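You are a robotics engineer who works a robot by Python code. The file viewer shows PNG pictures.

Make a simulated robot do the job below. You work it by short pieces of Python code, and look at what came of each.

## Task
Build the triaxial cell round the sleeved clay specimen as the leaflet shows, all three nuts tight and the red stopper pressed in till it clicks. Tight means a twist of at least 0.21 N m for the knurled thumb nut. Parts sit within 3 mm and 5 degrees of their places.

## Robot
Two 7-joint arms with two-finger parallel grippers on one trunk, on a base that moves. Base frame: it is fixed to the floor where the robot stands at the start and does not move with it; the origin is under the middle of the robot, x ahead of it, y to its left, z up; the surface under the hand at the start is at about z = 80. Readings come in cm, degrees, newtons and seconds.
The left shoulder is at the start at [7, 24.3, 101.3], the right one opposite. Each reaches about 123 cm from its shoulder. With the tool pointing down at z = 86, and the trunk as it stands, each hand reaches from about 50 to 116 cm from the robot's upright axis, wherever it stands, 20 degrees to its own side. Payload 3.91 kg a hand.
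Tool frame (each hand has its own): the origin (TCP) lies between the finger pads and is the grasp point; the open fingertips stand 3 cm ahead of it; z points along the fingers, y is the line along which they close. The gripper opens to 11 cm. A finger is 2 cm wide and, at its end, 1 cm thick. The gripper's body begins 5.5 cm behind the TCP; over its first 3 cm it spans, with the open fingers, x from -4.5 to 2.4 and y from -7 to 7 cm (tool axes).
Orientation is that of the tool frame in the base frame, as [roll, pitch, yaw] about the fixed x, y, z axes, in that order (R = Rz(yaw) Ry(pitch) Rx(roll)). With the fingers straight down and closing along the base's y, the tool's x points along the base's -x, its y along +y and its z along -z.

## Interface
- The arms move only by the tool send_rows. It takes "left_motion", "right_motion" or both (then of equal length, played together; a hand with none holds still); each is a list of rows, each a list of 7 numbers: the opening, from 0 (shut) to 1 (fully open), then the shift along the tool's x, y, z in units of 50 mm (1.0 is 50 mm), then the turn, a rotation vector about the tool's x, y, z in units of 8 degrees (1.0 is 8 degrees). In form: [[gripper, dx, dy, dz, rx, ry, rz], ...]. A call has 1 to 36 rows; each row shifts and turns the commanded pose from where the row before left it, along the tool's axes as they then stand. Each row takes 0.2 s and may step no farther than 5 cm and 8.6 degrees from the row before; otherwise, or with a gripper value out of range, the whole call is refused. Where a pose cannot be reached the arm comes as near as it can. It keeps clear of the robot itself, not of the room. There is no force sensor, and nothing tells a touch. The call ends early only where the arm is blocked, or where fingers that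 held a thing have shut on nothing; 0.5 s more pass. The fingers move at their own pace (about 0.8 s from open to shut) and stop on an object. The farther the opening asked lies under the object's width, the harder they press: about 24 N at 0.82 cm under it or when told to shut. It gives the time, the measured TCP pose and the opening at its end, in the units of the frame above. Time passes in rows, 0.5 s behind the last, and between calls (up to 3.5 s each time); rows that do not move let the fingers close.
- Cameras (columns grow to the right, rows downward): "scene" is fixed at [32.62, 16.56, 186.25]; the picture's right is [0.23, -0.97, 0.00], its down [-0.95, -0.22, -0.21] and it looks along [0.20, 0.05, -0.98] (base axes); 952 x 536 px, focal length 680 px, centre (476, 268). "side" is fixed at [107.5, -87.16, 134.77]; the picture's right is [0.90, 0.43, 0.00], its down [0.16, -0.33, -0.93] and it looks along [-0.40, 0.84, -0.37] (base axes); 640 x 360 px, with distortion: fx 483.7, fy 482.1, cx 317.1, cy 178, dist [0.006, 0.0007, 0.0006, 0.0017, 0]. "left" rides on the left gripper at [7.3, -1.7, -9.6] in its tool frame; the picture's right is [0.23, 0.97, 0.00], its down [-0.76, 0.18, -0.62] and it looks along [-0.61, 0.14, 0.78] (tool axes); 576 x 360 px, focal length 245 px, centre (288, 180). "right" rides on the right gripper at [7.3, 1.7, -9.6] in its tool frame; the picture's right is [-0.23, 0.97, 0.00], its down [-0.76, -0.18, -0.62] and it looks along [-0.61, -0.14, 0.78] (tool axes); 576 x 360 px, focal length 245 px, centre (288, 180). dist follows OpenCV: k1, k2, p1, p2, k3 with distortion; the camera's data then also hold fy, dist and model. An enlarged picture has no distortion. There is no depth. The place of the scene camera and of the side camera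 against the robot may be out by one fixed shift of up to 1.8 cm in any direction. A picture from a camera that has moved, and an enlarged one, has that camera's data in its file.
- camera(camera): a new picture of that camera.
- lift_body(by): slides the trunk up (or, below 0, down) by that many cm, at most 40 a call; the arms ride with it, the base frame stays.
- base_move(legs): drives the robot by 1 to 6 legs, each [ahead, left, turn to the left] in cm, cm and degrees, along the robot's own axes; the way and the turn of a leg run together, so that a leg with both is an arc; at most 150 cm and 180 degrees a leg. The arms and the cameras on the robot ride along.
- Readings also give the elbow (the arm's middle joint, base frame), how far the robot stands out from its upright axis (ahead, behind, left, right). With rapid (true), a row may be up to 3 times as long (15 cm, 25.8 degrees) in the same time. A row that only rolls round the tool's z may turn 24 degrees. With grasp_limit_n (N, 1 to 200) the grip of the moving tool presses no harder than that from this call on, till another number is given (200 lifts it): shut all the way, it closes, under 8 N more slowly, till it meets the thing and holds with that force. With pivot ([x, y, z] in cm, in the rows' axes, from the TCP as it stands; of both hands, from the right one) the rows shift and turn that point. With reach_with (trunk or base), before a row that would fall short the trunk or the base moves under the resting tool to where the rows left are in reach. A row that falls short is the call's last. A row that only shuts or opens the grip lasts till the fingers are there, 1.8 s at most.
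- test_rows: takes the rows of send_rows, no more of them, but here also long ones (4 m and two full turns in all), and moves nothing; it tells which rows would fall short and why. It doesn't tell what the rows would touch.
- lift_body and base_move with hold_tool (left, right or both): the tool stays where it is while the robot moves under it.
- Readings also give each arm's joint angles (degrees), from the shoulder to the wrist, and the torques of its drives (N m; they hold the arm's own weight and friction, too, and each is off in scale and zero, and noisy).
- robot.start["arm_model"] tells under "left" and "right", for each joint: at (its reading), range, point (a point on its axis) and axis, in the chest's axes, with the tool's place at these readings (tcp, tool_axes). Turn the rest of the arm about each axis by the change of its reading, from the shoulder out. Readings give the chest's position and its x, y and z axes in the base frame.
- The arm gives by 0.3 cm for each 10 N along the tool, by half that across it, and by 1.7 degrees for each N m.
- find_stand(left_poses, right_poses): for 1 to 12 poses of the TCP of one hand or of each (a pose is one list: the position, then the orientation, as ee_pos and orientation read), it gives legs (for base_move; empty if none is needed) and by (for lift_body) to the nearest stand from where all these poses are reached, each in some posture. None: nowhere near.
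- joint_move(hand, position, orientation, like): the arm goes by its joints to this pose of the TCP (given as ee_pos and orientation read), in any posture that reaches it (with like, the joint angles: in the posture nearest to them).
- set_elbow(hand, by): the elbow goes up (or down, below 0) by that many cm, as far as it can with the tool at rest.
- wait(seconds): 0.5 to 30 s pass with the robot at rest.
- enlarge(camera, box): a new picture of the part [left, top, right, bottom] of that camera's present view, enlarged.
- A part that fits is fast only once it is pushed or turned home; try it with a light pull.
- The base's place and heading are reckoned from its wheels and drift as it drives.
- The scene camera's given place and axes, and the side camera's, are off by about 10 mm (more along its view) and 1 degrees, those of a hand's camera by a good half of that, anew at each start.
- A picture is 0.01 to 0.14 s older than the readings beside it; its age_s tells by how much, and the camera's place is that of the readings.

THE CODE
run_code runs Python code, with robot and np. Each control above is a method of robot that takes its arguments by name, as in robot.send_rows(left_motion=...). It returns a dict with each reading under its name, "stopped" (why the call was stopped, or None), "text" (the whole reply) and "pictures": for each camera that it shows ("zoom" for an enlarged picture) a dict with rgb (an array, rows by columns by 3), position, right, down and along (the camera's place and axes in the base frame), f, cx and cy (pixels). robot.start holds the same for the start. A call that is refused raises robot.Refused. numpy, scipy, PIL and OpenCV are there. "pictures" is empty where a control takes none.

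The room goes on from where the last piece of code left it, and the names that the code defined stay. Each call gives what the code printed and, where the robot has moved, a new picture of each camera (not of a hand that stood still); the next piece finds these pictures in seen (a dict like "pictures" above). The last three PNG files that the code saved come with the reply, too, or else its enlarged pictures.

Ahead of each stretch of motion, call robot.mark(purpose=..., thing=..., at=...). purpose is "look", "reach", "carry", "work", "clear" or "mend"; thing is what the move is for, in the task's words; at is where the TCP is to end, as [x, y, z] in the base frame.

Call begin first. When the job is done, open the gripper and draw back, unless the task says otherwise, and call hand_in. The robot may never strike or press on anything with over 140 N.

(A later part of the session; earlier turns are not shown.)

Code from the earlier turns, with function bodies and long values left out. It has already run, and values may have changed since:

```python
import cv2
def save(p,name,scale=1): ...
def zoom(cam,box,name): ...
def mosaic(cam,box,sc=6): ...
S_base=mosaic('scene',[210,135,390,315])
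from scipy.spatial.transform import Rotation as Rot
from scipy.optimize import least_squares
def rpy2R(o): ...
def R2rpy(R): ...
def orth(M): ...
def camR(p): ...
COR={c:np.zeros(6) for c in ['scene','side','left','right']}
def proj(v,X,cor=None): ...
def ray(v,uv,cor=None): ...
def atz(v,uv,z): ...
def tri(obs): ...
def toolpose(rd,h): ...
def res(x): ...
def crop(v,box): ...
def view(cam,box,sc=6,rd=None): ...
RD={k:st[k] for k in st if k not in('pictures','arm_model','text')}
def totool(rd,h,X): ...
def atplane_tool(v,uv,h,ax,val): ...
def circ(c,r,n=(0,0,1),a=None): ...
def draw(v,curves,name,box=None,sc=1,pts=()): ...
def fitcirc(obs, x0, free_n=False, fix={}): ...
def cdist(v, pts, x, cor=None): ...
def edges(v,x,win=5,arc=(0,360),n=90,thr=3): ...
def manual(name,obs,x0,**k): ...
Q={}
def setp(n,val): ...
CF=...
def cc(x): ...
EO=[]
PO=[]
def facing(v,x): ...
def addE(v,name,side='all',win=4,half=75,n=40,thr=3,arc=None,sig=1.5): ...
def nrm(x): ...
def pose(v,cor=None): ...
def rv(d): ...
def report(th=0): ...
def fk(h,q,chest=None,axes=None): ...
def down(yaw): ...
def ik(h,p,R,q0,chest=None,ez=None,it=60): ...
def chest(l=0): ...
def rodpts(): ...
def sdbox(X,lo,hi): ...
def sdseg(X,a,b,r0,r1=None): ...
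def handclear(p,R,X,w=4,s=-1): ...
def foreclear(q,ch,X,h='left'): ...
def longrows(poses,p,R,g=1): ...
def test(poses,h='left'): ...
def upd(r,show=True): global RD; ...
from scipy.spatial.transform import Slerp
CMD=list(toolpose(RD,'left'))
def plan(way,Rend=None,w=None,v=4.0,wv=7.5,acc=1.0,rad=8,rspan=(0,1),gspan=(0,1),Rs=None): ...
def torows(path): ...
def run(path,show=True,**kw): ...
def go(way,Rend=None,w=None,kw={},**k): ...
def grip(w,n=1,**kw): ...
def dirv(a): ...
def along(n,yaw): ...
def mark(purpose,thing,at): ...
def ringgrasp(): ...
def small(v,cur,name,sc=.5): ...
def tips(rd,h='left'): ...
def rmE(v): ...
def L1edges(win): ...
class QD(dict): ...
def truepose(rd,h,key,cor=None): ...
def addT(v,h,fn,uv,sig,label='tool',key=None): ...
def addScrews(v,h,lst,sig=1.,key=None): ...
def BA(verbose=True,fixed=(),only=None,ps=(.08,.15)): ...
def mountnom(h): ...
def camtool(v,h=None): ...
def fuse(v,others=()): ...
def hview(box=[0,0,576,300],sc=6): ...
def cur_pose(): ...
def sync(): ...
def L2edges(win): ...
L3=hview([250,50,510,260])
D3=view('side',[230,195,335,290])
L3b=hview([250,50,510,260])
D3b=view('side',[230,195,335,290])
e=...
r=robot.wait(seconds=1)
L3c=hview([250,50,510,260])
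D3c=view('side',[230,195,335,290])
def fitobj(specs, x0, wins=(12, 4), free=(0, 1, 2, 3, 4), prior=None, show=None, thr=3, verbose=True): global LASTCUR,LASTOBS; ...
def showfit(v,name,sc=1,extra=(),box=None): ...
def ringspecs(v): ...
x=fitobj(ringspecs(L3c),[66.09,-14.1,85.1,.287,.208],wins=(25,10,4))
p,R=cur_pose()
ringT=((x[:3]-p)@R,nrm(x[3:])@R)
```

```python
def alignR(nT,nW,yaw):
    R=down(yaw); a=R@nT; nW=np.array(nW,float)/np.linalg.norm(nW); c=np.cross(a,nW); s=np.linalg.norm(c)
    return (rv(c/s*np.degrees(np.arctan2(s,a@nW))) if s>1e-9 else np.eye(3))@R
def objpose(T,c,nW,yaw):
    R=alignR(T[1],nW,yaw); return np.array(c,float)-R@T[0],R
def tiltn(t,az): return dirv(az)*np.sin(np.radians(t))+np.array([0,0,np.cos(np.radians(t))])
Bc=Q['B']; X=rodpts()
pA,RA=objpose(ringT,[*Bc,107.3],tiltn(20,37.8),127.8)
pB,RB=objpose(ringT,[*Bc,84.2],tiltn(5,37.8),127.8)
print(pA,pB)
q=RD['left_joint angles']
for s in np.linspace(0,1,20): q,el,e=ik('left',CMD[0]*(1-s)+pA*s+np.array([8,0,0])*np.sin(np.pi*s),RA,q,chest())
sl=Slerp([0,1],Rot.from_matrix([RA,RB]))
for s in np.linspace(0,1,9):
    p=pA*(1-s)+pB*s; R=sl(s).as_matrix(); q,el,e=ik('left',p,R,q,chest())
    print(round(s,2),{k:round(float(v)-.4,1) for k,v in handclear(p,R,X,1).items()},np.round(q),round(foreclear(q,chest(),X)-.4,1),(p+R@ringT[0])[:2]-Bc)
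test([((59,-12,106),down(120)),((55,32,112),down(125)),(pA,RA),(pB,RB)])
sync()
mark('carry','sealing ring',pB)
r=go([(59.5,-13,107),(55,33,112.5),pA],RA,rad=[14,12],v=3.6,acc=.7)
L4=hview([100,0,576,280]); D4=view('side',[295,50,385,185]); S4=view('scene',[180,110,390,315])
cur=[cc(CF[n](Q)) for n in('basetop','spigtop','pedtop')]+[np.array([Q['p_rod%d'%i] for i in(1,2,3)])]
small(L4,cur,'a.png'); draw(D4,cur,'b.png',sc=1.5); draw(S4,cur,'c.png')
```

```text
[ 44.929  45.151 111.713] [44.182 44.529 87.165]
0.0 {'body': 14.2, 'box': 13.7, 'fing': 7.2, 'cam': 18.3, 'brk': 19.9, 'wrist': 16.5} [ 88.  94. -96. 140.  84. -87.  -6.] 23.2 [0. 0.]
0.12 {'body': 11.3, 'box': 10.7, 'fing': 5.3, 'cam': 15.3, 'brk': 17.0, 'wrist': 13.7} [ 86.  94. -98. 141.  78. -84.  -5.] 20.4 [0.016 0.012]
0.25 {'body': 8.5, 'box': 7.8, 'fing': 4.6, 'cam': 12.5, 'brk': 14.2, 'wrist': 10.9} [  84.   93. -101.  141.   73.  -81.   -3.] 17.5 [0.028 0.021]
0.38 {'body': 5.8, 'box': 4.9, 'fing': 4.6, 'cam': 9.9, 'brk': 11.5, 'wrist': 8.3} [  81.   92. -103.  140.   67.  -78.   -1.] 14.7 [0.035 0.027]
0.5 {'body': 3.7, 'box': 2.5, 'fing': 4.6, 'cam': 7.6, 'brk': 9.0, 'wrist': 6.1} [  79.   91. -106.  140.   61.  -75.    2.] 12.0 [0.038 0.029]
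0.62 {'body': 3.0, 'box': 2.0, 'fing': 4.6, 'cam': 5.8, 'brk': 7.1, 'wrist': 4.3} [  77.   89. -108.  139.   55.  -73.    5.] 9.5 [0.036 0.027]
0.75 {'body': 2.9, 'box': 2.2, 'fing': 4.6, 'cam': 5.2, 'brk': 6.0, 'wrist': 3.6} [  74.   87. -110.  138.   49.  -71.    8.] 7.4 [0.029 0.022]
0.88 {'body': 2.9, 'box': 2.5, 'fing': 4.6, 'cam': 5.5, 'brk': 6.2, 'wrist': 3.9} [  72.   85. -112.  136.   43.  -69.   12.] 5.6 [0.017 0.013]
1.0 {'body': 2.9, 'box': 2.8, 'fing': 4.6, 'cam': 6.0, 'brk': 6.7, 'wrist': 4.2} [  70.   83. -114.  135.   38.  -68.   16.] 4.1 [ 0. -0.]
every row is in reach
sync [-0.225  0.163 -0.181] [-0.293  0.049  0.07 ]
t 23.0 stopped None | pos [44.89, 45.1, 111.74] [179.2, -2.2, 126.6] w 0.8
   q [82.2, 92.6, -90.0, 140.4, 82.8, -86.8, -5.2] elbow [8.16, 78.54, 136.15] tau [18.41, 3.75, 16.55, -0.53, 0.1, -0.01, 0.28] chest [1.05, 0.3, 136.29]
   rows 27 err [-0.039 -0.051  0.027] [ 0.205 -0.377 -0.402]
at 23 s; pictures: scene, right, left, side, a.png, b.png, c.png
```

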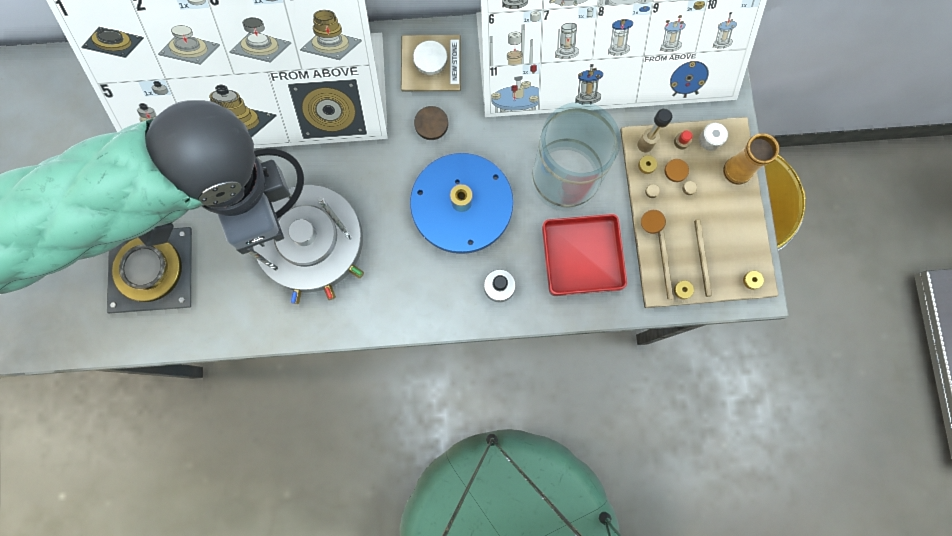

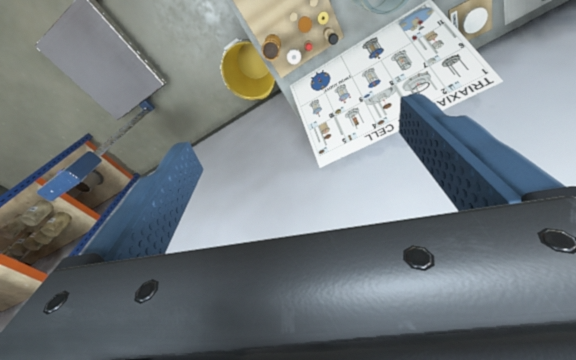

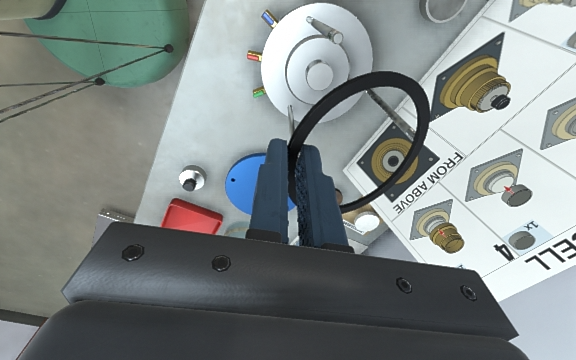

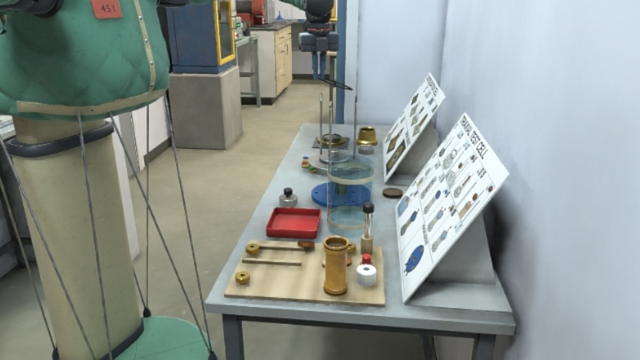

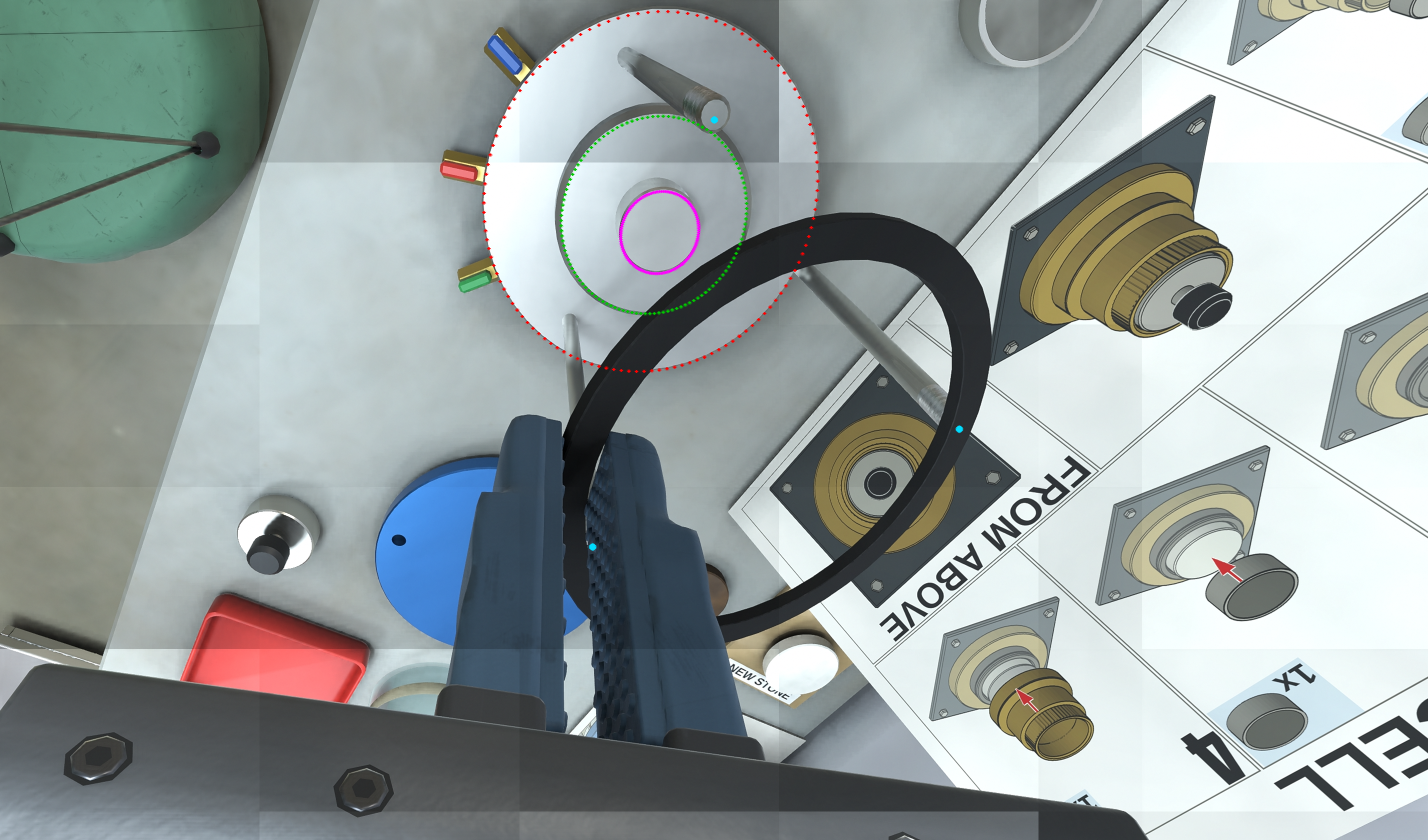

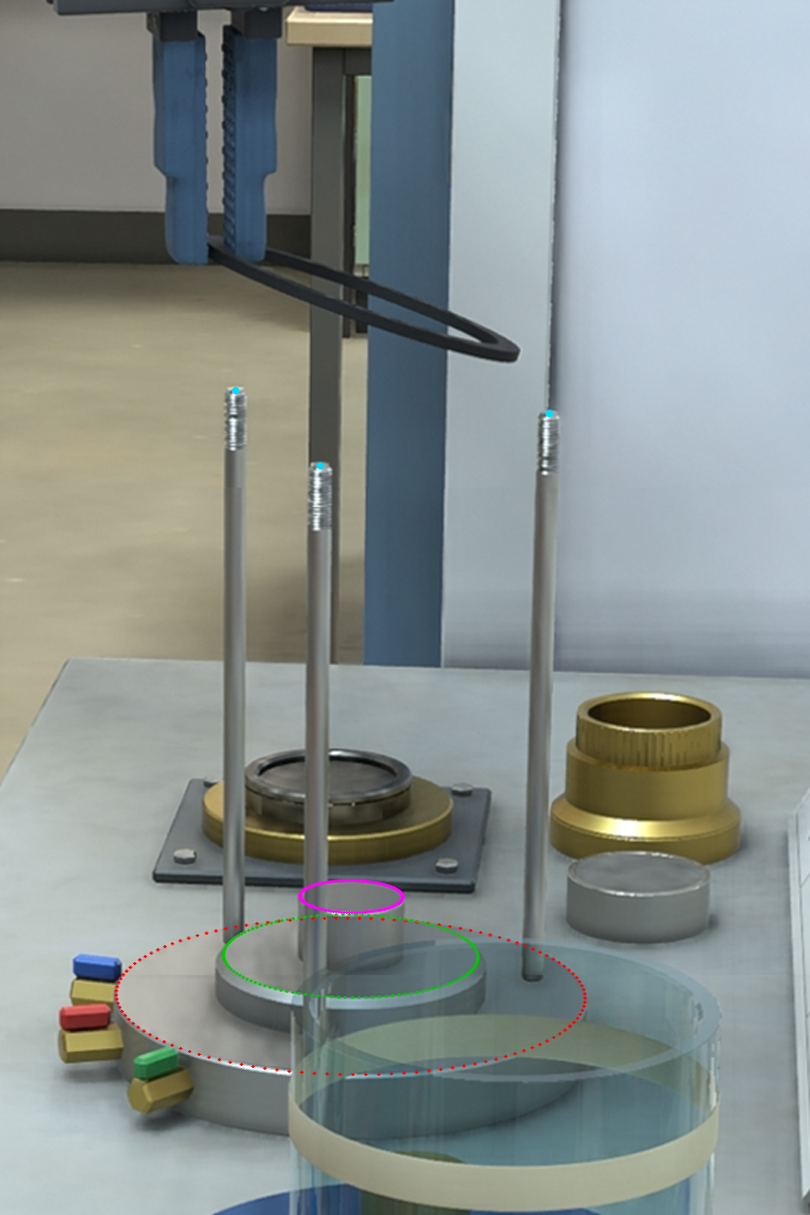

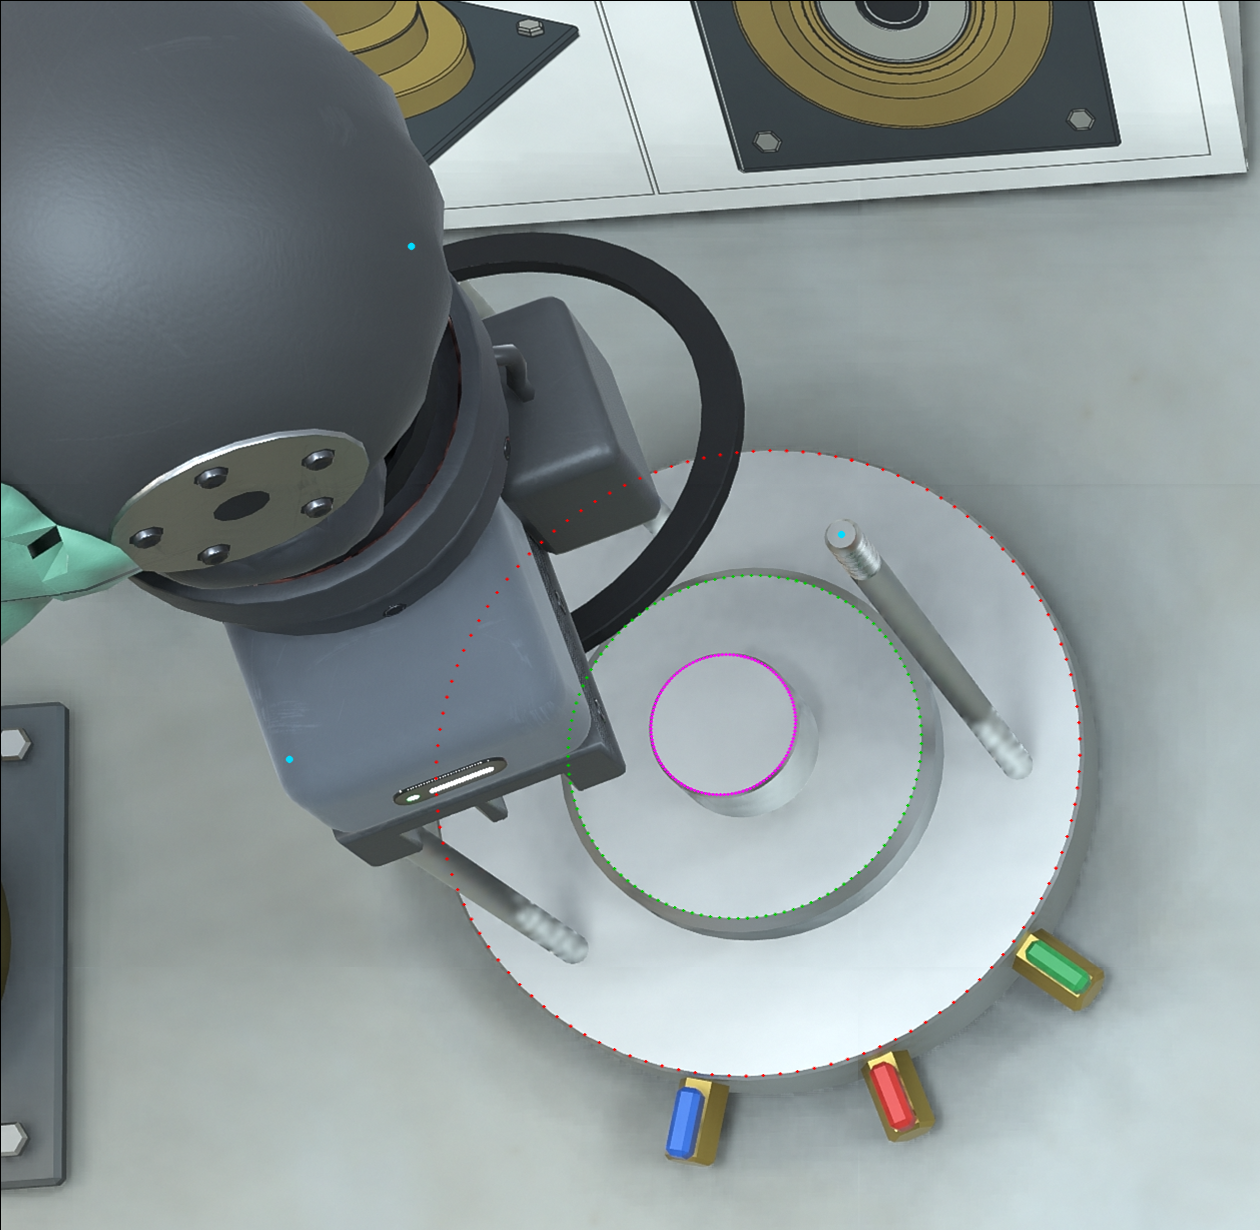

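```python
COR[L4['key']]=np.zeros(6)
def addP(v,n,uv,sig=1.5): PO.append((v,np.array(uv,float),(lambda q,v,n=n:q['p_'+n]),sig,n))
addP(L4,'rod3',(1429,229),3); addP(L4,'leaf2LR',(1457,1022),3); addP(L4,'H3',(798,1080),2)
addE(L4,'spigtop',arc=(60,250),win=8,sig=2)
addE(D4,'spigtop','near',win=2,half=50)
BA(False,only=[L4['key']],ps=(.06,.12)); rmE(L4); addE(L4,'spigtop',arc=(30,260),win=3,sig=2); addE(L4,'basetop',arc=(30,260),win=3,sig=3)
BA(['B','spigtop','basetop','p_rod1','p_rod2','p_rod3'],ps=(.06,.12)); report(1.3)
p,R=cur_pose(); c=p+R@ringT[0]; n=R@ringT[1]
x=fitobj(ringspecs(L4),[*c,n[0]/n[2],n[1]/n[2]],wins=(10,4)); print((x[:3]-p)@R,nrm(x[3:])@R)
x=fitobj(ringspecs(L4)+ringspecs(S4)+ringspecs(D4),x,wins=(10,4)); ringT=((x[:3]-p)@R,nrm(x[3:])@R); print(ringT)
Bc=Q['B']; sync()
pB,RB=objpose(ringT,[*Bc,85.6],tiltn(5,37.8),127.8)
r=go([pB],RB,v=2.4,acc=.5)
L5=hview([250,50,510,260]); D5=view('side',[295,125,385,185]); S5=view('scene',[240,175,380,300])
cur=[cc(CF[n](Q)) for n in('basetop','spigtop','pedtop')]
small(L5,cur,'a.png',.8); draw(D5,cur,'b.png',sc=2); draw(S5,cur,'c.png')
```

```text
BA 5.7 s cost 100.39737357408637
scene [-0.141  1.791 -0.044 -0.771 -0.224 -1.307]
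side [-0.715  0.198  0.588  0.018  0.331  0.17 ]
left [-0.252 -0.366 -0.739  0.212  0.141  0.378]
right [-0.286  0.399  1.288  0.19   0.188 -0.215]
v1 [ 0.005 -0.045  0.045  0.038  0.052 -0.073]
v0 [-0.024  0.023 -0.018  0.067 -0.045  0.015]
r0 [-0.016 -0.014  0.025 -0.016  0.012  0.067]
v2 [ 0.013  0.068 -0.06   0.022  0.001 -0.031]
v5 [ 0.028 -0.023  0.004 -0.011 -0.017 -0.008]
B [48.861 48.264]
basetop [82.348  8.392]
spigtop [83.762  4.546]
p_rod1 [ 54.243  52.444 102.94 ]
p_rod2 [ 50.383  41.642 102.941]
p_rod3 [ 42.825  51.404 102.938]
E side None ringob 28 0.26 1.3
E side None ringib 36 0.67 2.1
E left v1 ringo 13 0.89 1.85
E left v1 ringib 12 -1.45 2.45
E left v2 ringib 17 -1.71 3.0
P left v1 tool [-5.6 -1.5]
fit [ 48.956  48.116 107.411   0.281   0.217] [('left', 38, 0.7, 0.7), ('left', 30, -0.3, 0.3), ('left', 37, 0.0, 0.3), ('left', 34, -1.0, 1.0)]
[-0.068  4.975  4.42 ] [ 0.042  0.349 -0.936]
fit [ 48.993  48.117 107.348   0.276   0.216] [('left', 36, 0.5, 0.5), ('left', 28, 0.3, 0.4), ('left', 39, 0.2, 0.5), ('left', 34, -1.1, 1.1), ('scene', 16, 0.2, 0.2), ('scene', 21, -0.1, 0.4), ('scene', 24, 0.0, 0.6), ('scene', 14, 0.5, 0.5), ('side', 38, 0.5, 0.5), ('side', 37, 0.2, 0.2), ('side', 37, -0.0, 0.8), ('side', 36, 0.0, 0.3)]
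(array([-0.091,  5.004,  4.483]), array([ 0.044,  0.345, -0.938]))
sync [ 0.039 -0.121  0.042] [ 0.214 -0.457 -0.37 ]
t 26.3 stopped None | pos [44.05, 44.78, 88.74] [165.1, -2.2, 127.9] w 0.8
   q [67.3, 83.3, -109.6, 135.1, 39.7, -68.9, 14.6] elbow [15.41, 77.65, 131.52] tau [20.42, 13.57, 13.01, 5.41, -0.15, 0.03, 0.07] chest [1.03, 0.35, 136.32]
   rows 15 err [-0.1    0.238  0.123] [-0.433  0.028 -0.003]
at 26 s; pictures: scene, left, side, a.png, b.png, c.png
```

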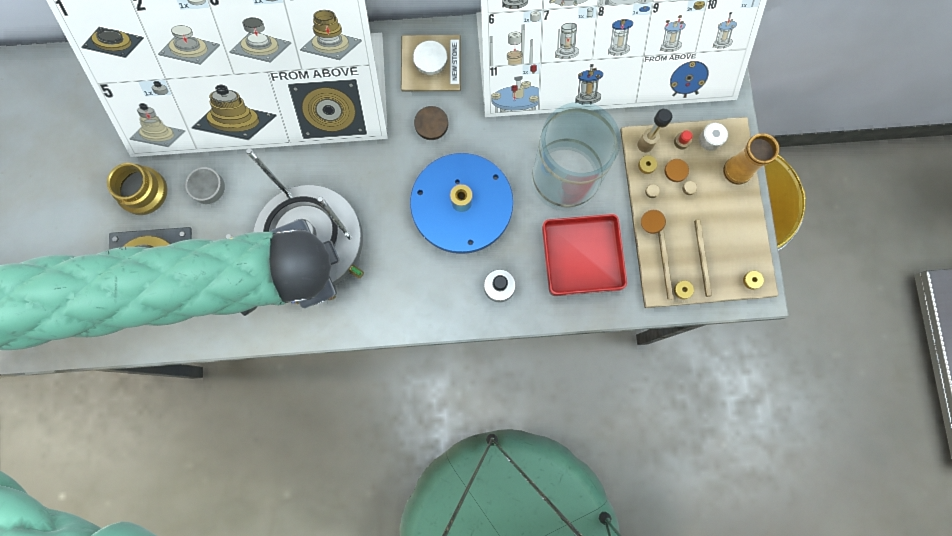

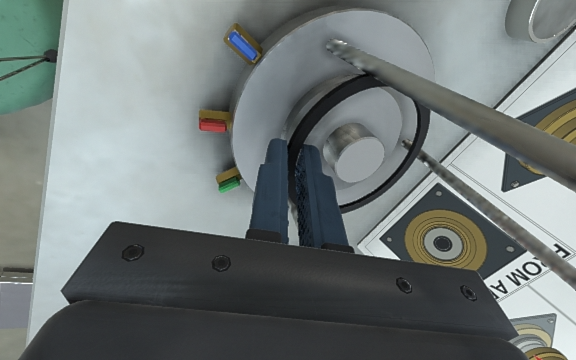

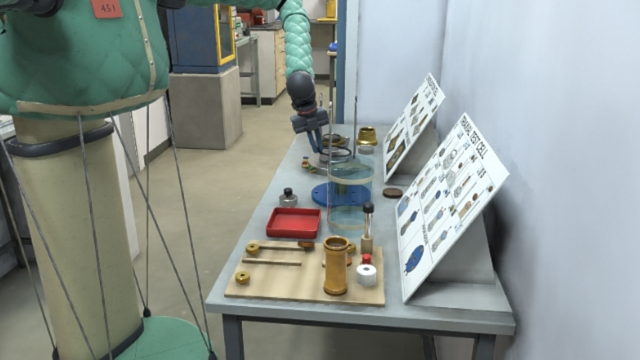

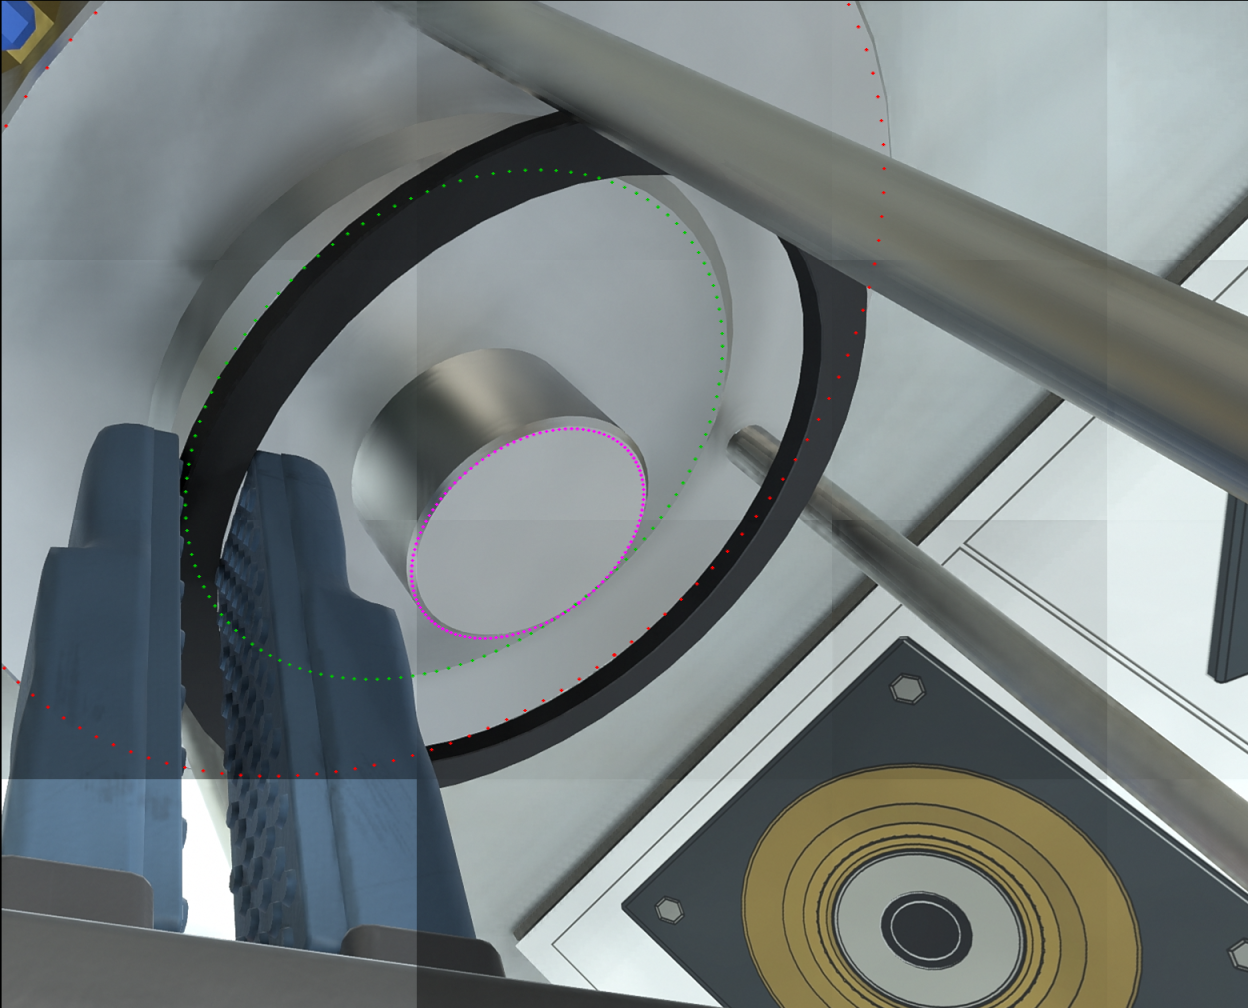

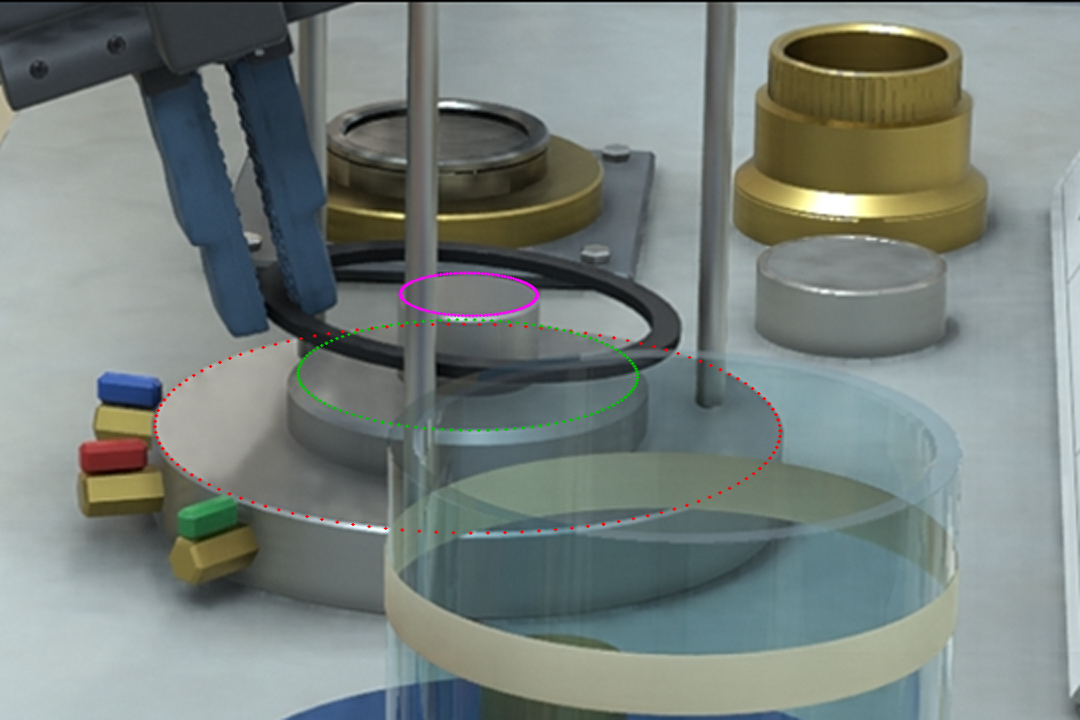

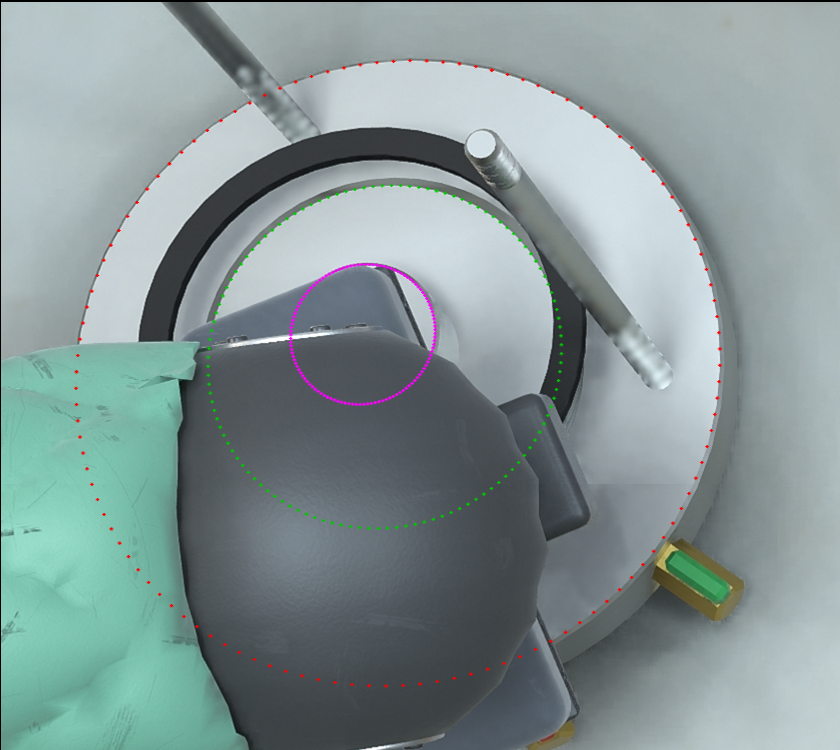

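```python
COR[L5['key']]=np.zeros(6)
setp('pedtop',[85.95,1.80])
def L5e(win):
    rmE(L5); addE(L5,'spigtop',arc=(-60,115),win=win,sig=2,thr=1.5); addE(L5,'pedtop',win=min(win,5),sig=2,thr=1.5); addE(L5,'basetop',arc=(75,115),n=12,win=min(win,4),sig=3)
addP(L5,'leaf2LR',(516/.8,944/.8),3)
addScrews(D5,'left',[(-1,-2,(19.3,34.3)),(-1,-1,(57.3,22.3))],1.,L5['key'])
addE(S_base,'pedtop',win=2); addE(D4,'pedtop','far',win=2,half=50)
L5e(9); BA(False,only=[L5['key'],'pedtop'],ps=(.06,.12)); L5e(3)
BA(['B','spigtop','basetop','pedtop'],ps=(.06,.12)); report(1.3)
p,R=cur_pose(); c=p+R@ringT[0]; n=R@ringT[1]; print(c,n,p-CMD[0])
x=fitobj(ringspecs(L5)+ringspecs(D5),[*c,n[0]/n[2],n[1]/n[2]],wins=(10,4)); print((x[:3]-p)@R,nrm(x[3:])@R)
showfit(L5,'a.png',.8,[cc(CF[n](Q)) for n in('basetop','spigtop','pedtop')])
for t in[(0,.4,3),(0,1.3,3),(0,-1.3,3),(1,.4,3),(-1,.4,3)]: print(t,p+R@np.array(t)-x[:3])
```

```text
BA 4.6 s cost 104.51982125030061
scene [-0.146  1.809 -0.086 -0.762 -0.233 -1.306]
side [-0.703  0.237  0.553  0.049  0.324  0.16 ]
left [-0.251 -0.365 -0.747  0.212  0.139  0.387]
right [-0.288  0.399  1.281  0.186  0.195 -0.212]
v1 [ 0.001 -0.04   0.044  0.05   0.052 -0.065]
v0 [-0.025  0.046 -0.01   0.053 -0.049  0.016]
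r0 [-0.018 -0.011  0.032 -0.011  0.012  0.065]
v2 [ 0.01   0.075 -0.063  0.034  0.002 -0.026]
v5 [ 0.019 -0.013  0.017  0.002 -0.019 -0.003]
v6 [ 0.018 -0.042 -0.025  0.004 -0.004 -0.02 ]
B [48.848 48.286]
basetop [82.394  8.39 ]
spigtop [83.797  4.545]
pedtop [85.998  1.8  ]
E side None ringob 28 0.27 1.31
E side None ringib 36 0.69 2.1
E left v1 ringo 13 0.88 1.85
E left v1 ringib 12 -1.47 2.46
E left v2 ringib 17 -1.7 2.99
P left v1 tool [-5.9 -1.5]
[48.828 48.432 85.679] [0.069 0.061 0.996] [-0.028  0.185  0.106]
fit [48.783 48.437 85.726  0.072  0.062] [('left', 34, 0.7, 0.7), ('left', 20, -0.2, 0.3), ('left', 36, 0.0, 0.2), ('left', 35, -0.7, 0.7), ('side', 22, 0.5, 0.6), ('side', 37, 0.3, 0.3), ('side', 36, -0.4, 0.4), ('side', 31, -0.1, 0.2)]
[-0.057  4.985  4.43 ] [ 0.042  0.348 -0.937]
(0, 0.4, 3) [-3.813 -2.914  0.203]
(0, 1.3, 3) [-3.122 -2.386  0.435]
(0, -1.3, 3) [-5.119 -3.911 -0.235]
(1, 0.4, 3) [-4.428 -2.126  0.241]
(-1, 0.4, 3) [-3.199 -3.702  0.165]
at 26 s; pictures: a.png
```

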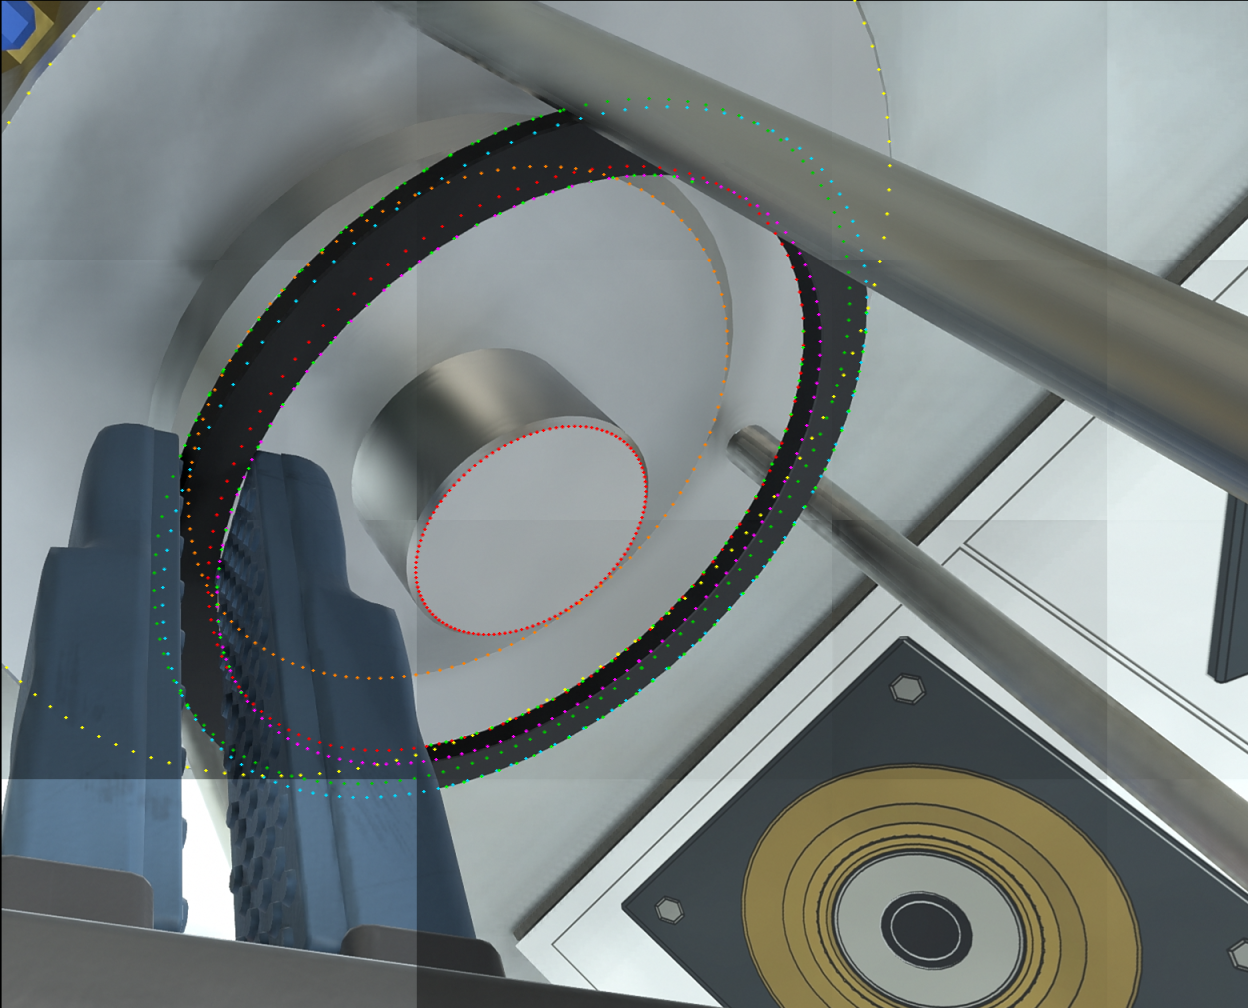

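```python
ringT=((x[:3]-p)@R,nrm(x[3:])@R); Bc=Q['B']; sync()
pB,RB=objpose(ringT,np.r_[Bc,83.9]+dirv(37.8)*.04,tiltn(4,37.8),127.8)
r=go([pB],RB,v=.6,acc=.25)
L6=hview([250,50,510,260]); D6=view('side',[295,125,385,185])
def locate(v,items,wins=(10,3)):
    COR[v['key']]=COR.get(v['key'],np.zeros(6))
    for win in wins:
        rmE(v)
        for n,arc in items: addE(v,n,arc=arc,win=win,sig=2,thr=1.5)
        BA(False,only=[v['key']],ps=(.06,.12))
    print('locate',COR[v['key']],[(n,len(pts),round(float(np.median(np.abs(cdist(v,pts,CF[n](Q))))),1)) for vv,pts,n,s in EO if vv is v])
locate(L6,[('spigtop',(-60,115)),('pedtop',(0,355))],wins=(7,3))
p,R=cur_pose(); c=p+R@ringT[0]; n=R@ringT[1]; print(c,n,p-CMD[0])
x=fitobj(ringspecs(L6)+ringspecs(D6),[*c,n[0]/n[2],n[1]/n[2]],wins=(10,4))
showfit(L6,'a.png',.8,[cc(CF[n](Q)) for n in('basetop','spigtop','pedtop')]); save(D6,'b.png',2)
```

```text
sync [-0.028  0.185  0.106] [-0.439 -0.011  0.069]
t 27.7 stopped None | pos [44.33, 44.47, 86.7] [163.6, -2.9, 128.0] w 0.8
   q [65.4, 81.2, -110.2, 133.7, 36.1, -69.2, 17.3] elbow [17.42, 77.15, 130.29] tau [20.56, 15.16, 13.73, 6.0, -0.17, -0.03, 0.1] chest [1.05, 0.34, 136.31]
   rows 6 err [ 0.165 -0.078 -0.047] [0.386 0.248 0.02 ]
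locate [ 0.124  0.03  -0.09  -0.39   0.343 -0.011] [('spigtop', 25, 0.5), ('pedtop', 20, 1.0)]
[49.137 48.243 83.686] [0.065 0.043 0.997] [ 0.29  -0.071 -0.166]
fit [49.18  48.231 83.679  0.057  0.049] [('left', 8, 0.8, 1.3), ('left', 23, 0.5, 0.7), ('left', 30, -1.4, 1.8), ('left', 8, -0.8, 1.7), ('side', 26, -0.3, 1.1), ('side', 36, 0.1, 0.9), ('side', 34, 0.1, 1.2), ('side', 12, 0.8, 1.1)]
at 28 s; pictures: scene, left, side, a.png, b.png
```

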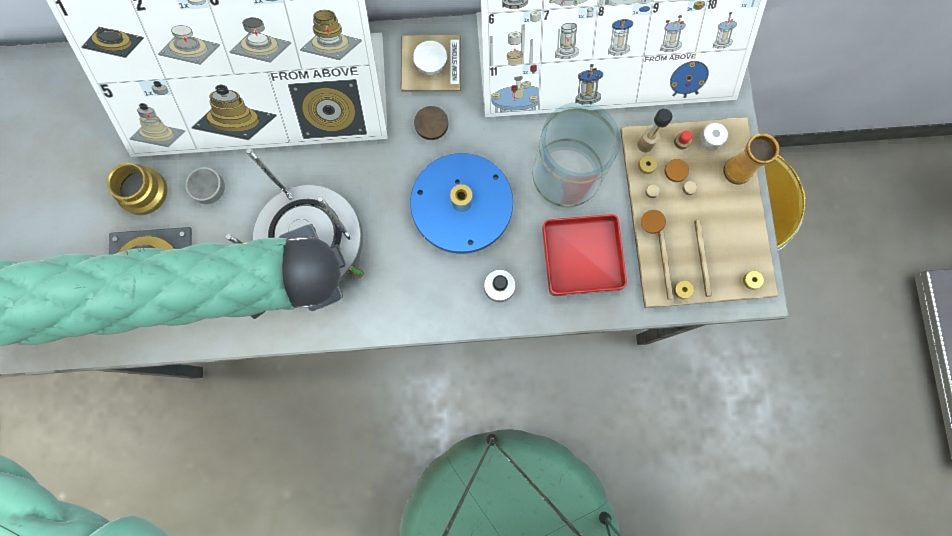

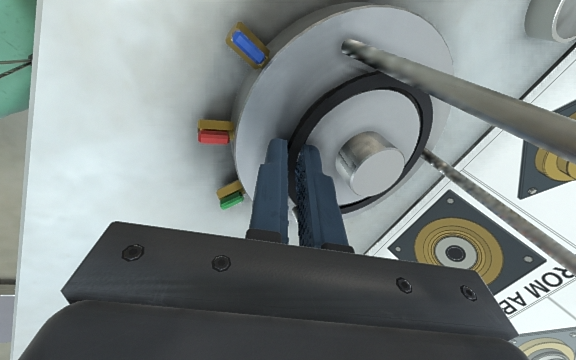

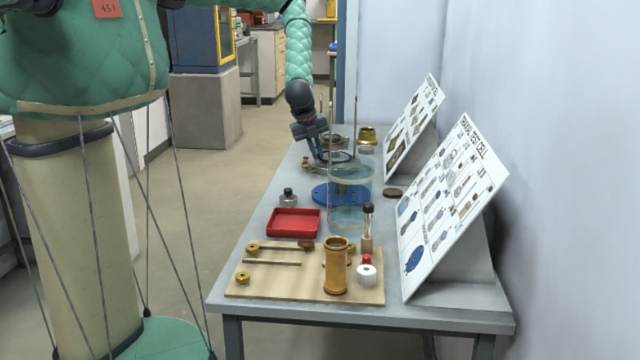

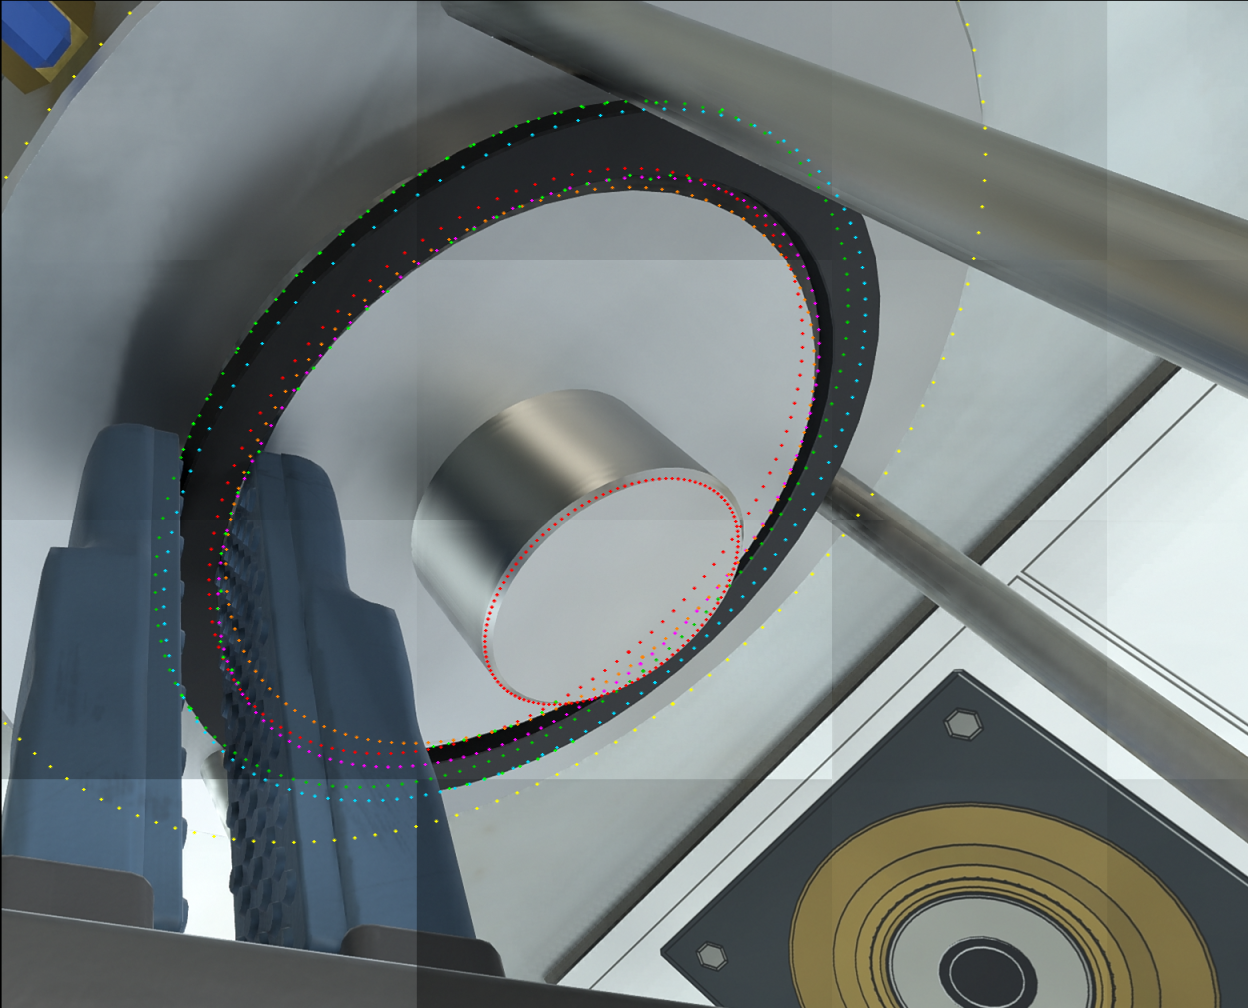

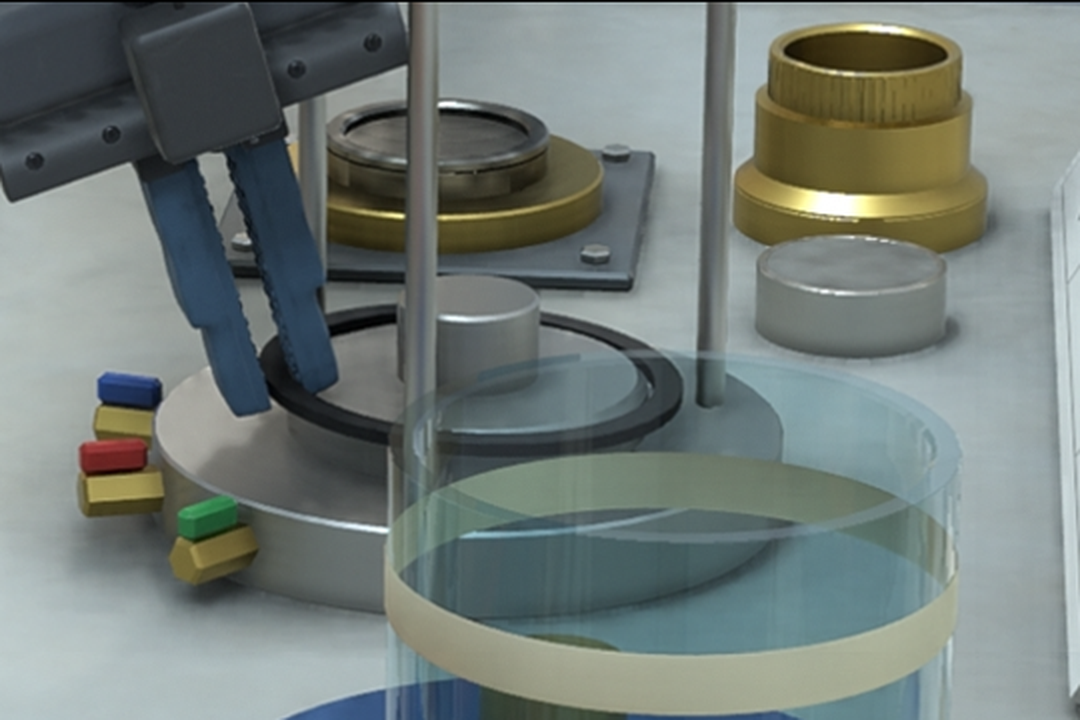

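```python
rmE(L6); COR.pop(L6['key'])
p1=CMD[0]+[-.17,.04,0]
r=run([(p1,CMD[1],0),(p1,CMD[1],0),(p1,CMD[1],0),(p1,CMD[1],2.2/11)])
L7=hview([230,40,510,260]); D7=view('side',[295,125,385,185])
save(L7,'a.png',.7); save(D7,'b.png',2)
```

```text
t 28.8 stopped None | pos [43.92, 44.4, 86.52] [163.5, -2.8, 128.0] w 2.2
   q [65.2, 81.3, -110.2, 133.9, 35.9, -69.1, 17.3] elbow [16.72, 77.3, 130.18] tau [20.97, 14.57, 13.13, 5.68, -0.12, 0.1, 0.1] chest [1.03, 0.33, 136.32]
   rows 4 err [-0.075 -0.188 -0.227] [0.368 0.108 0.015]
at 29 s; pictures: scene, left, side, a.png, b.png
```

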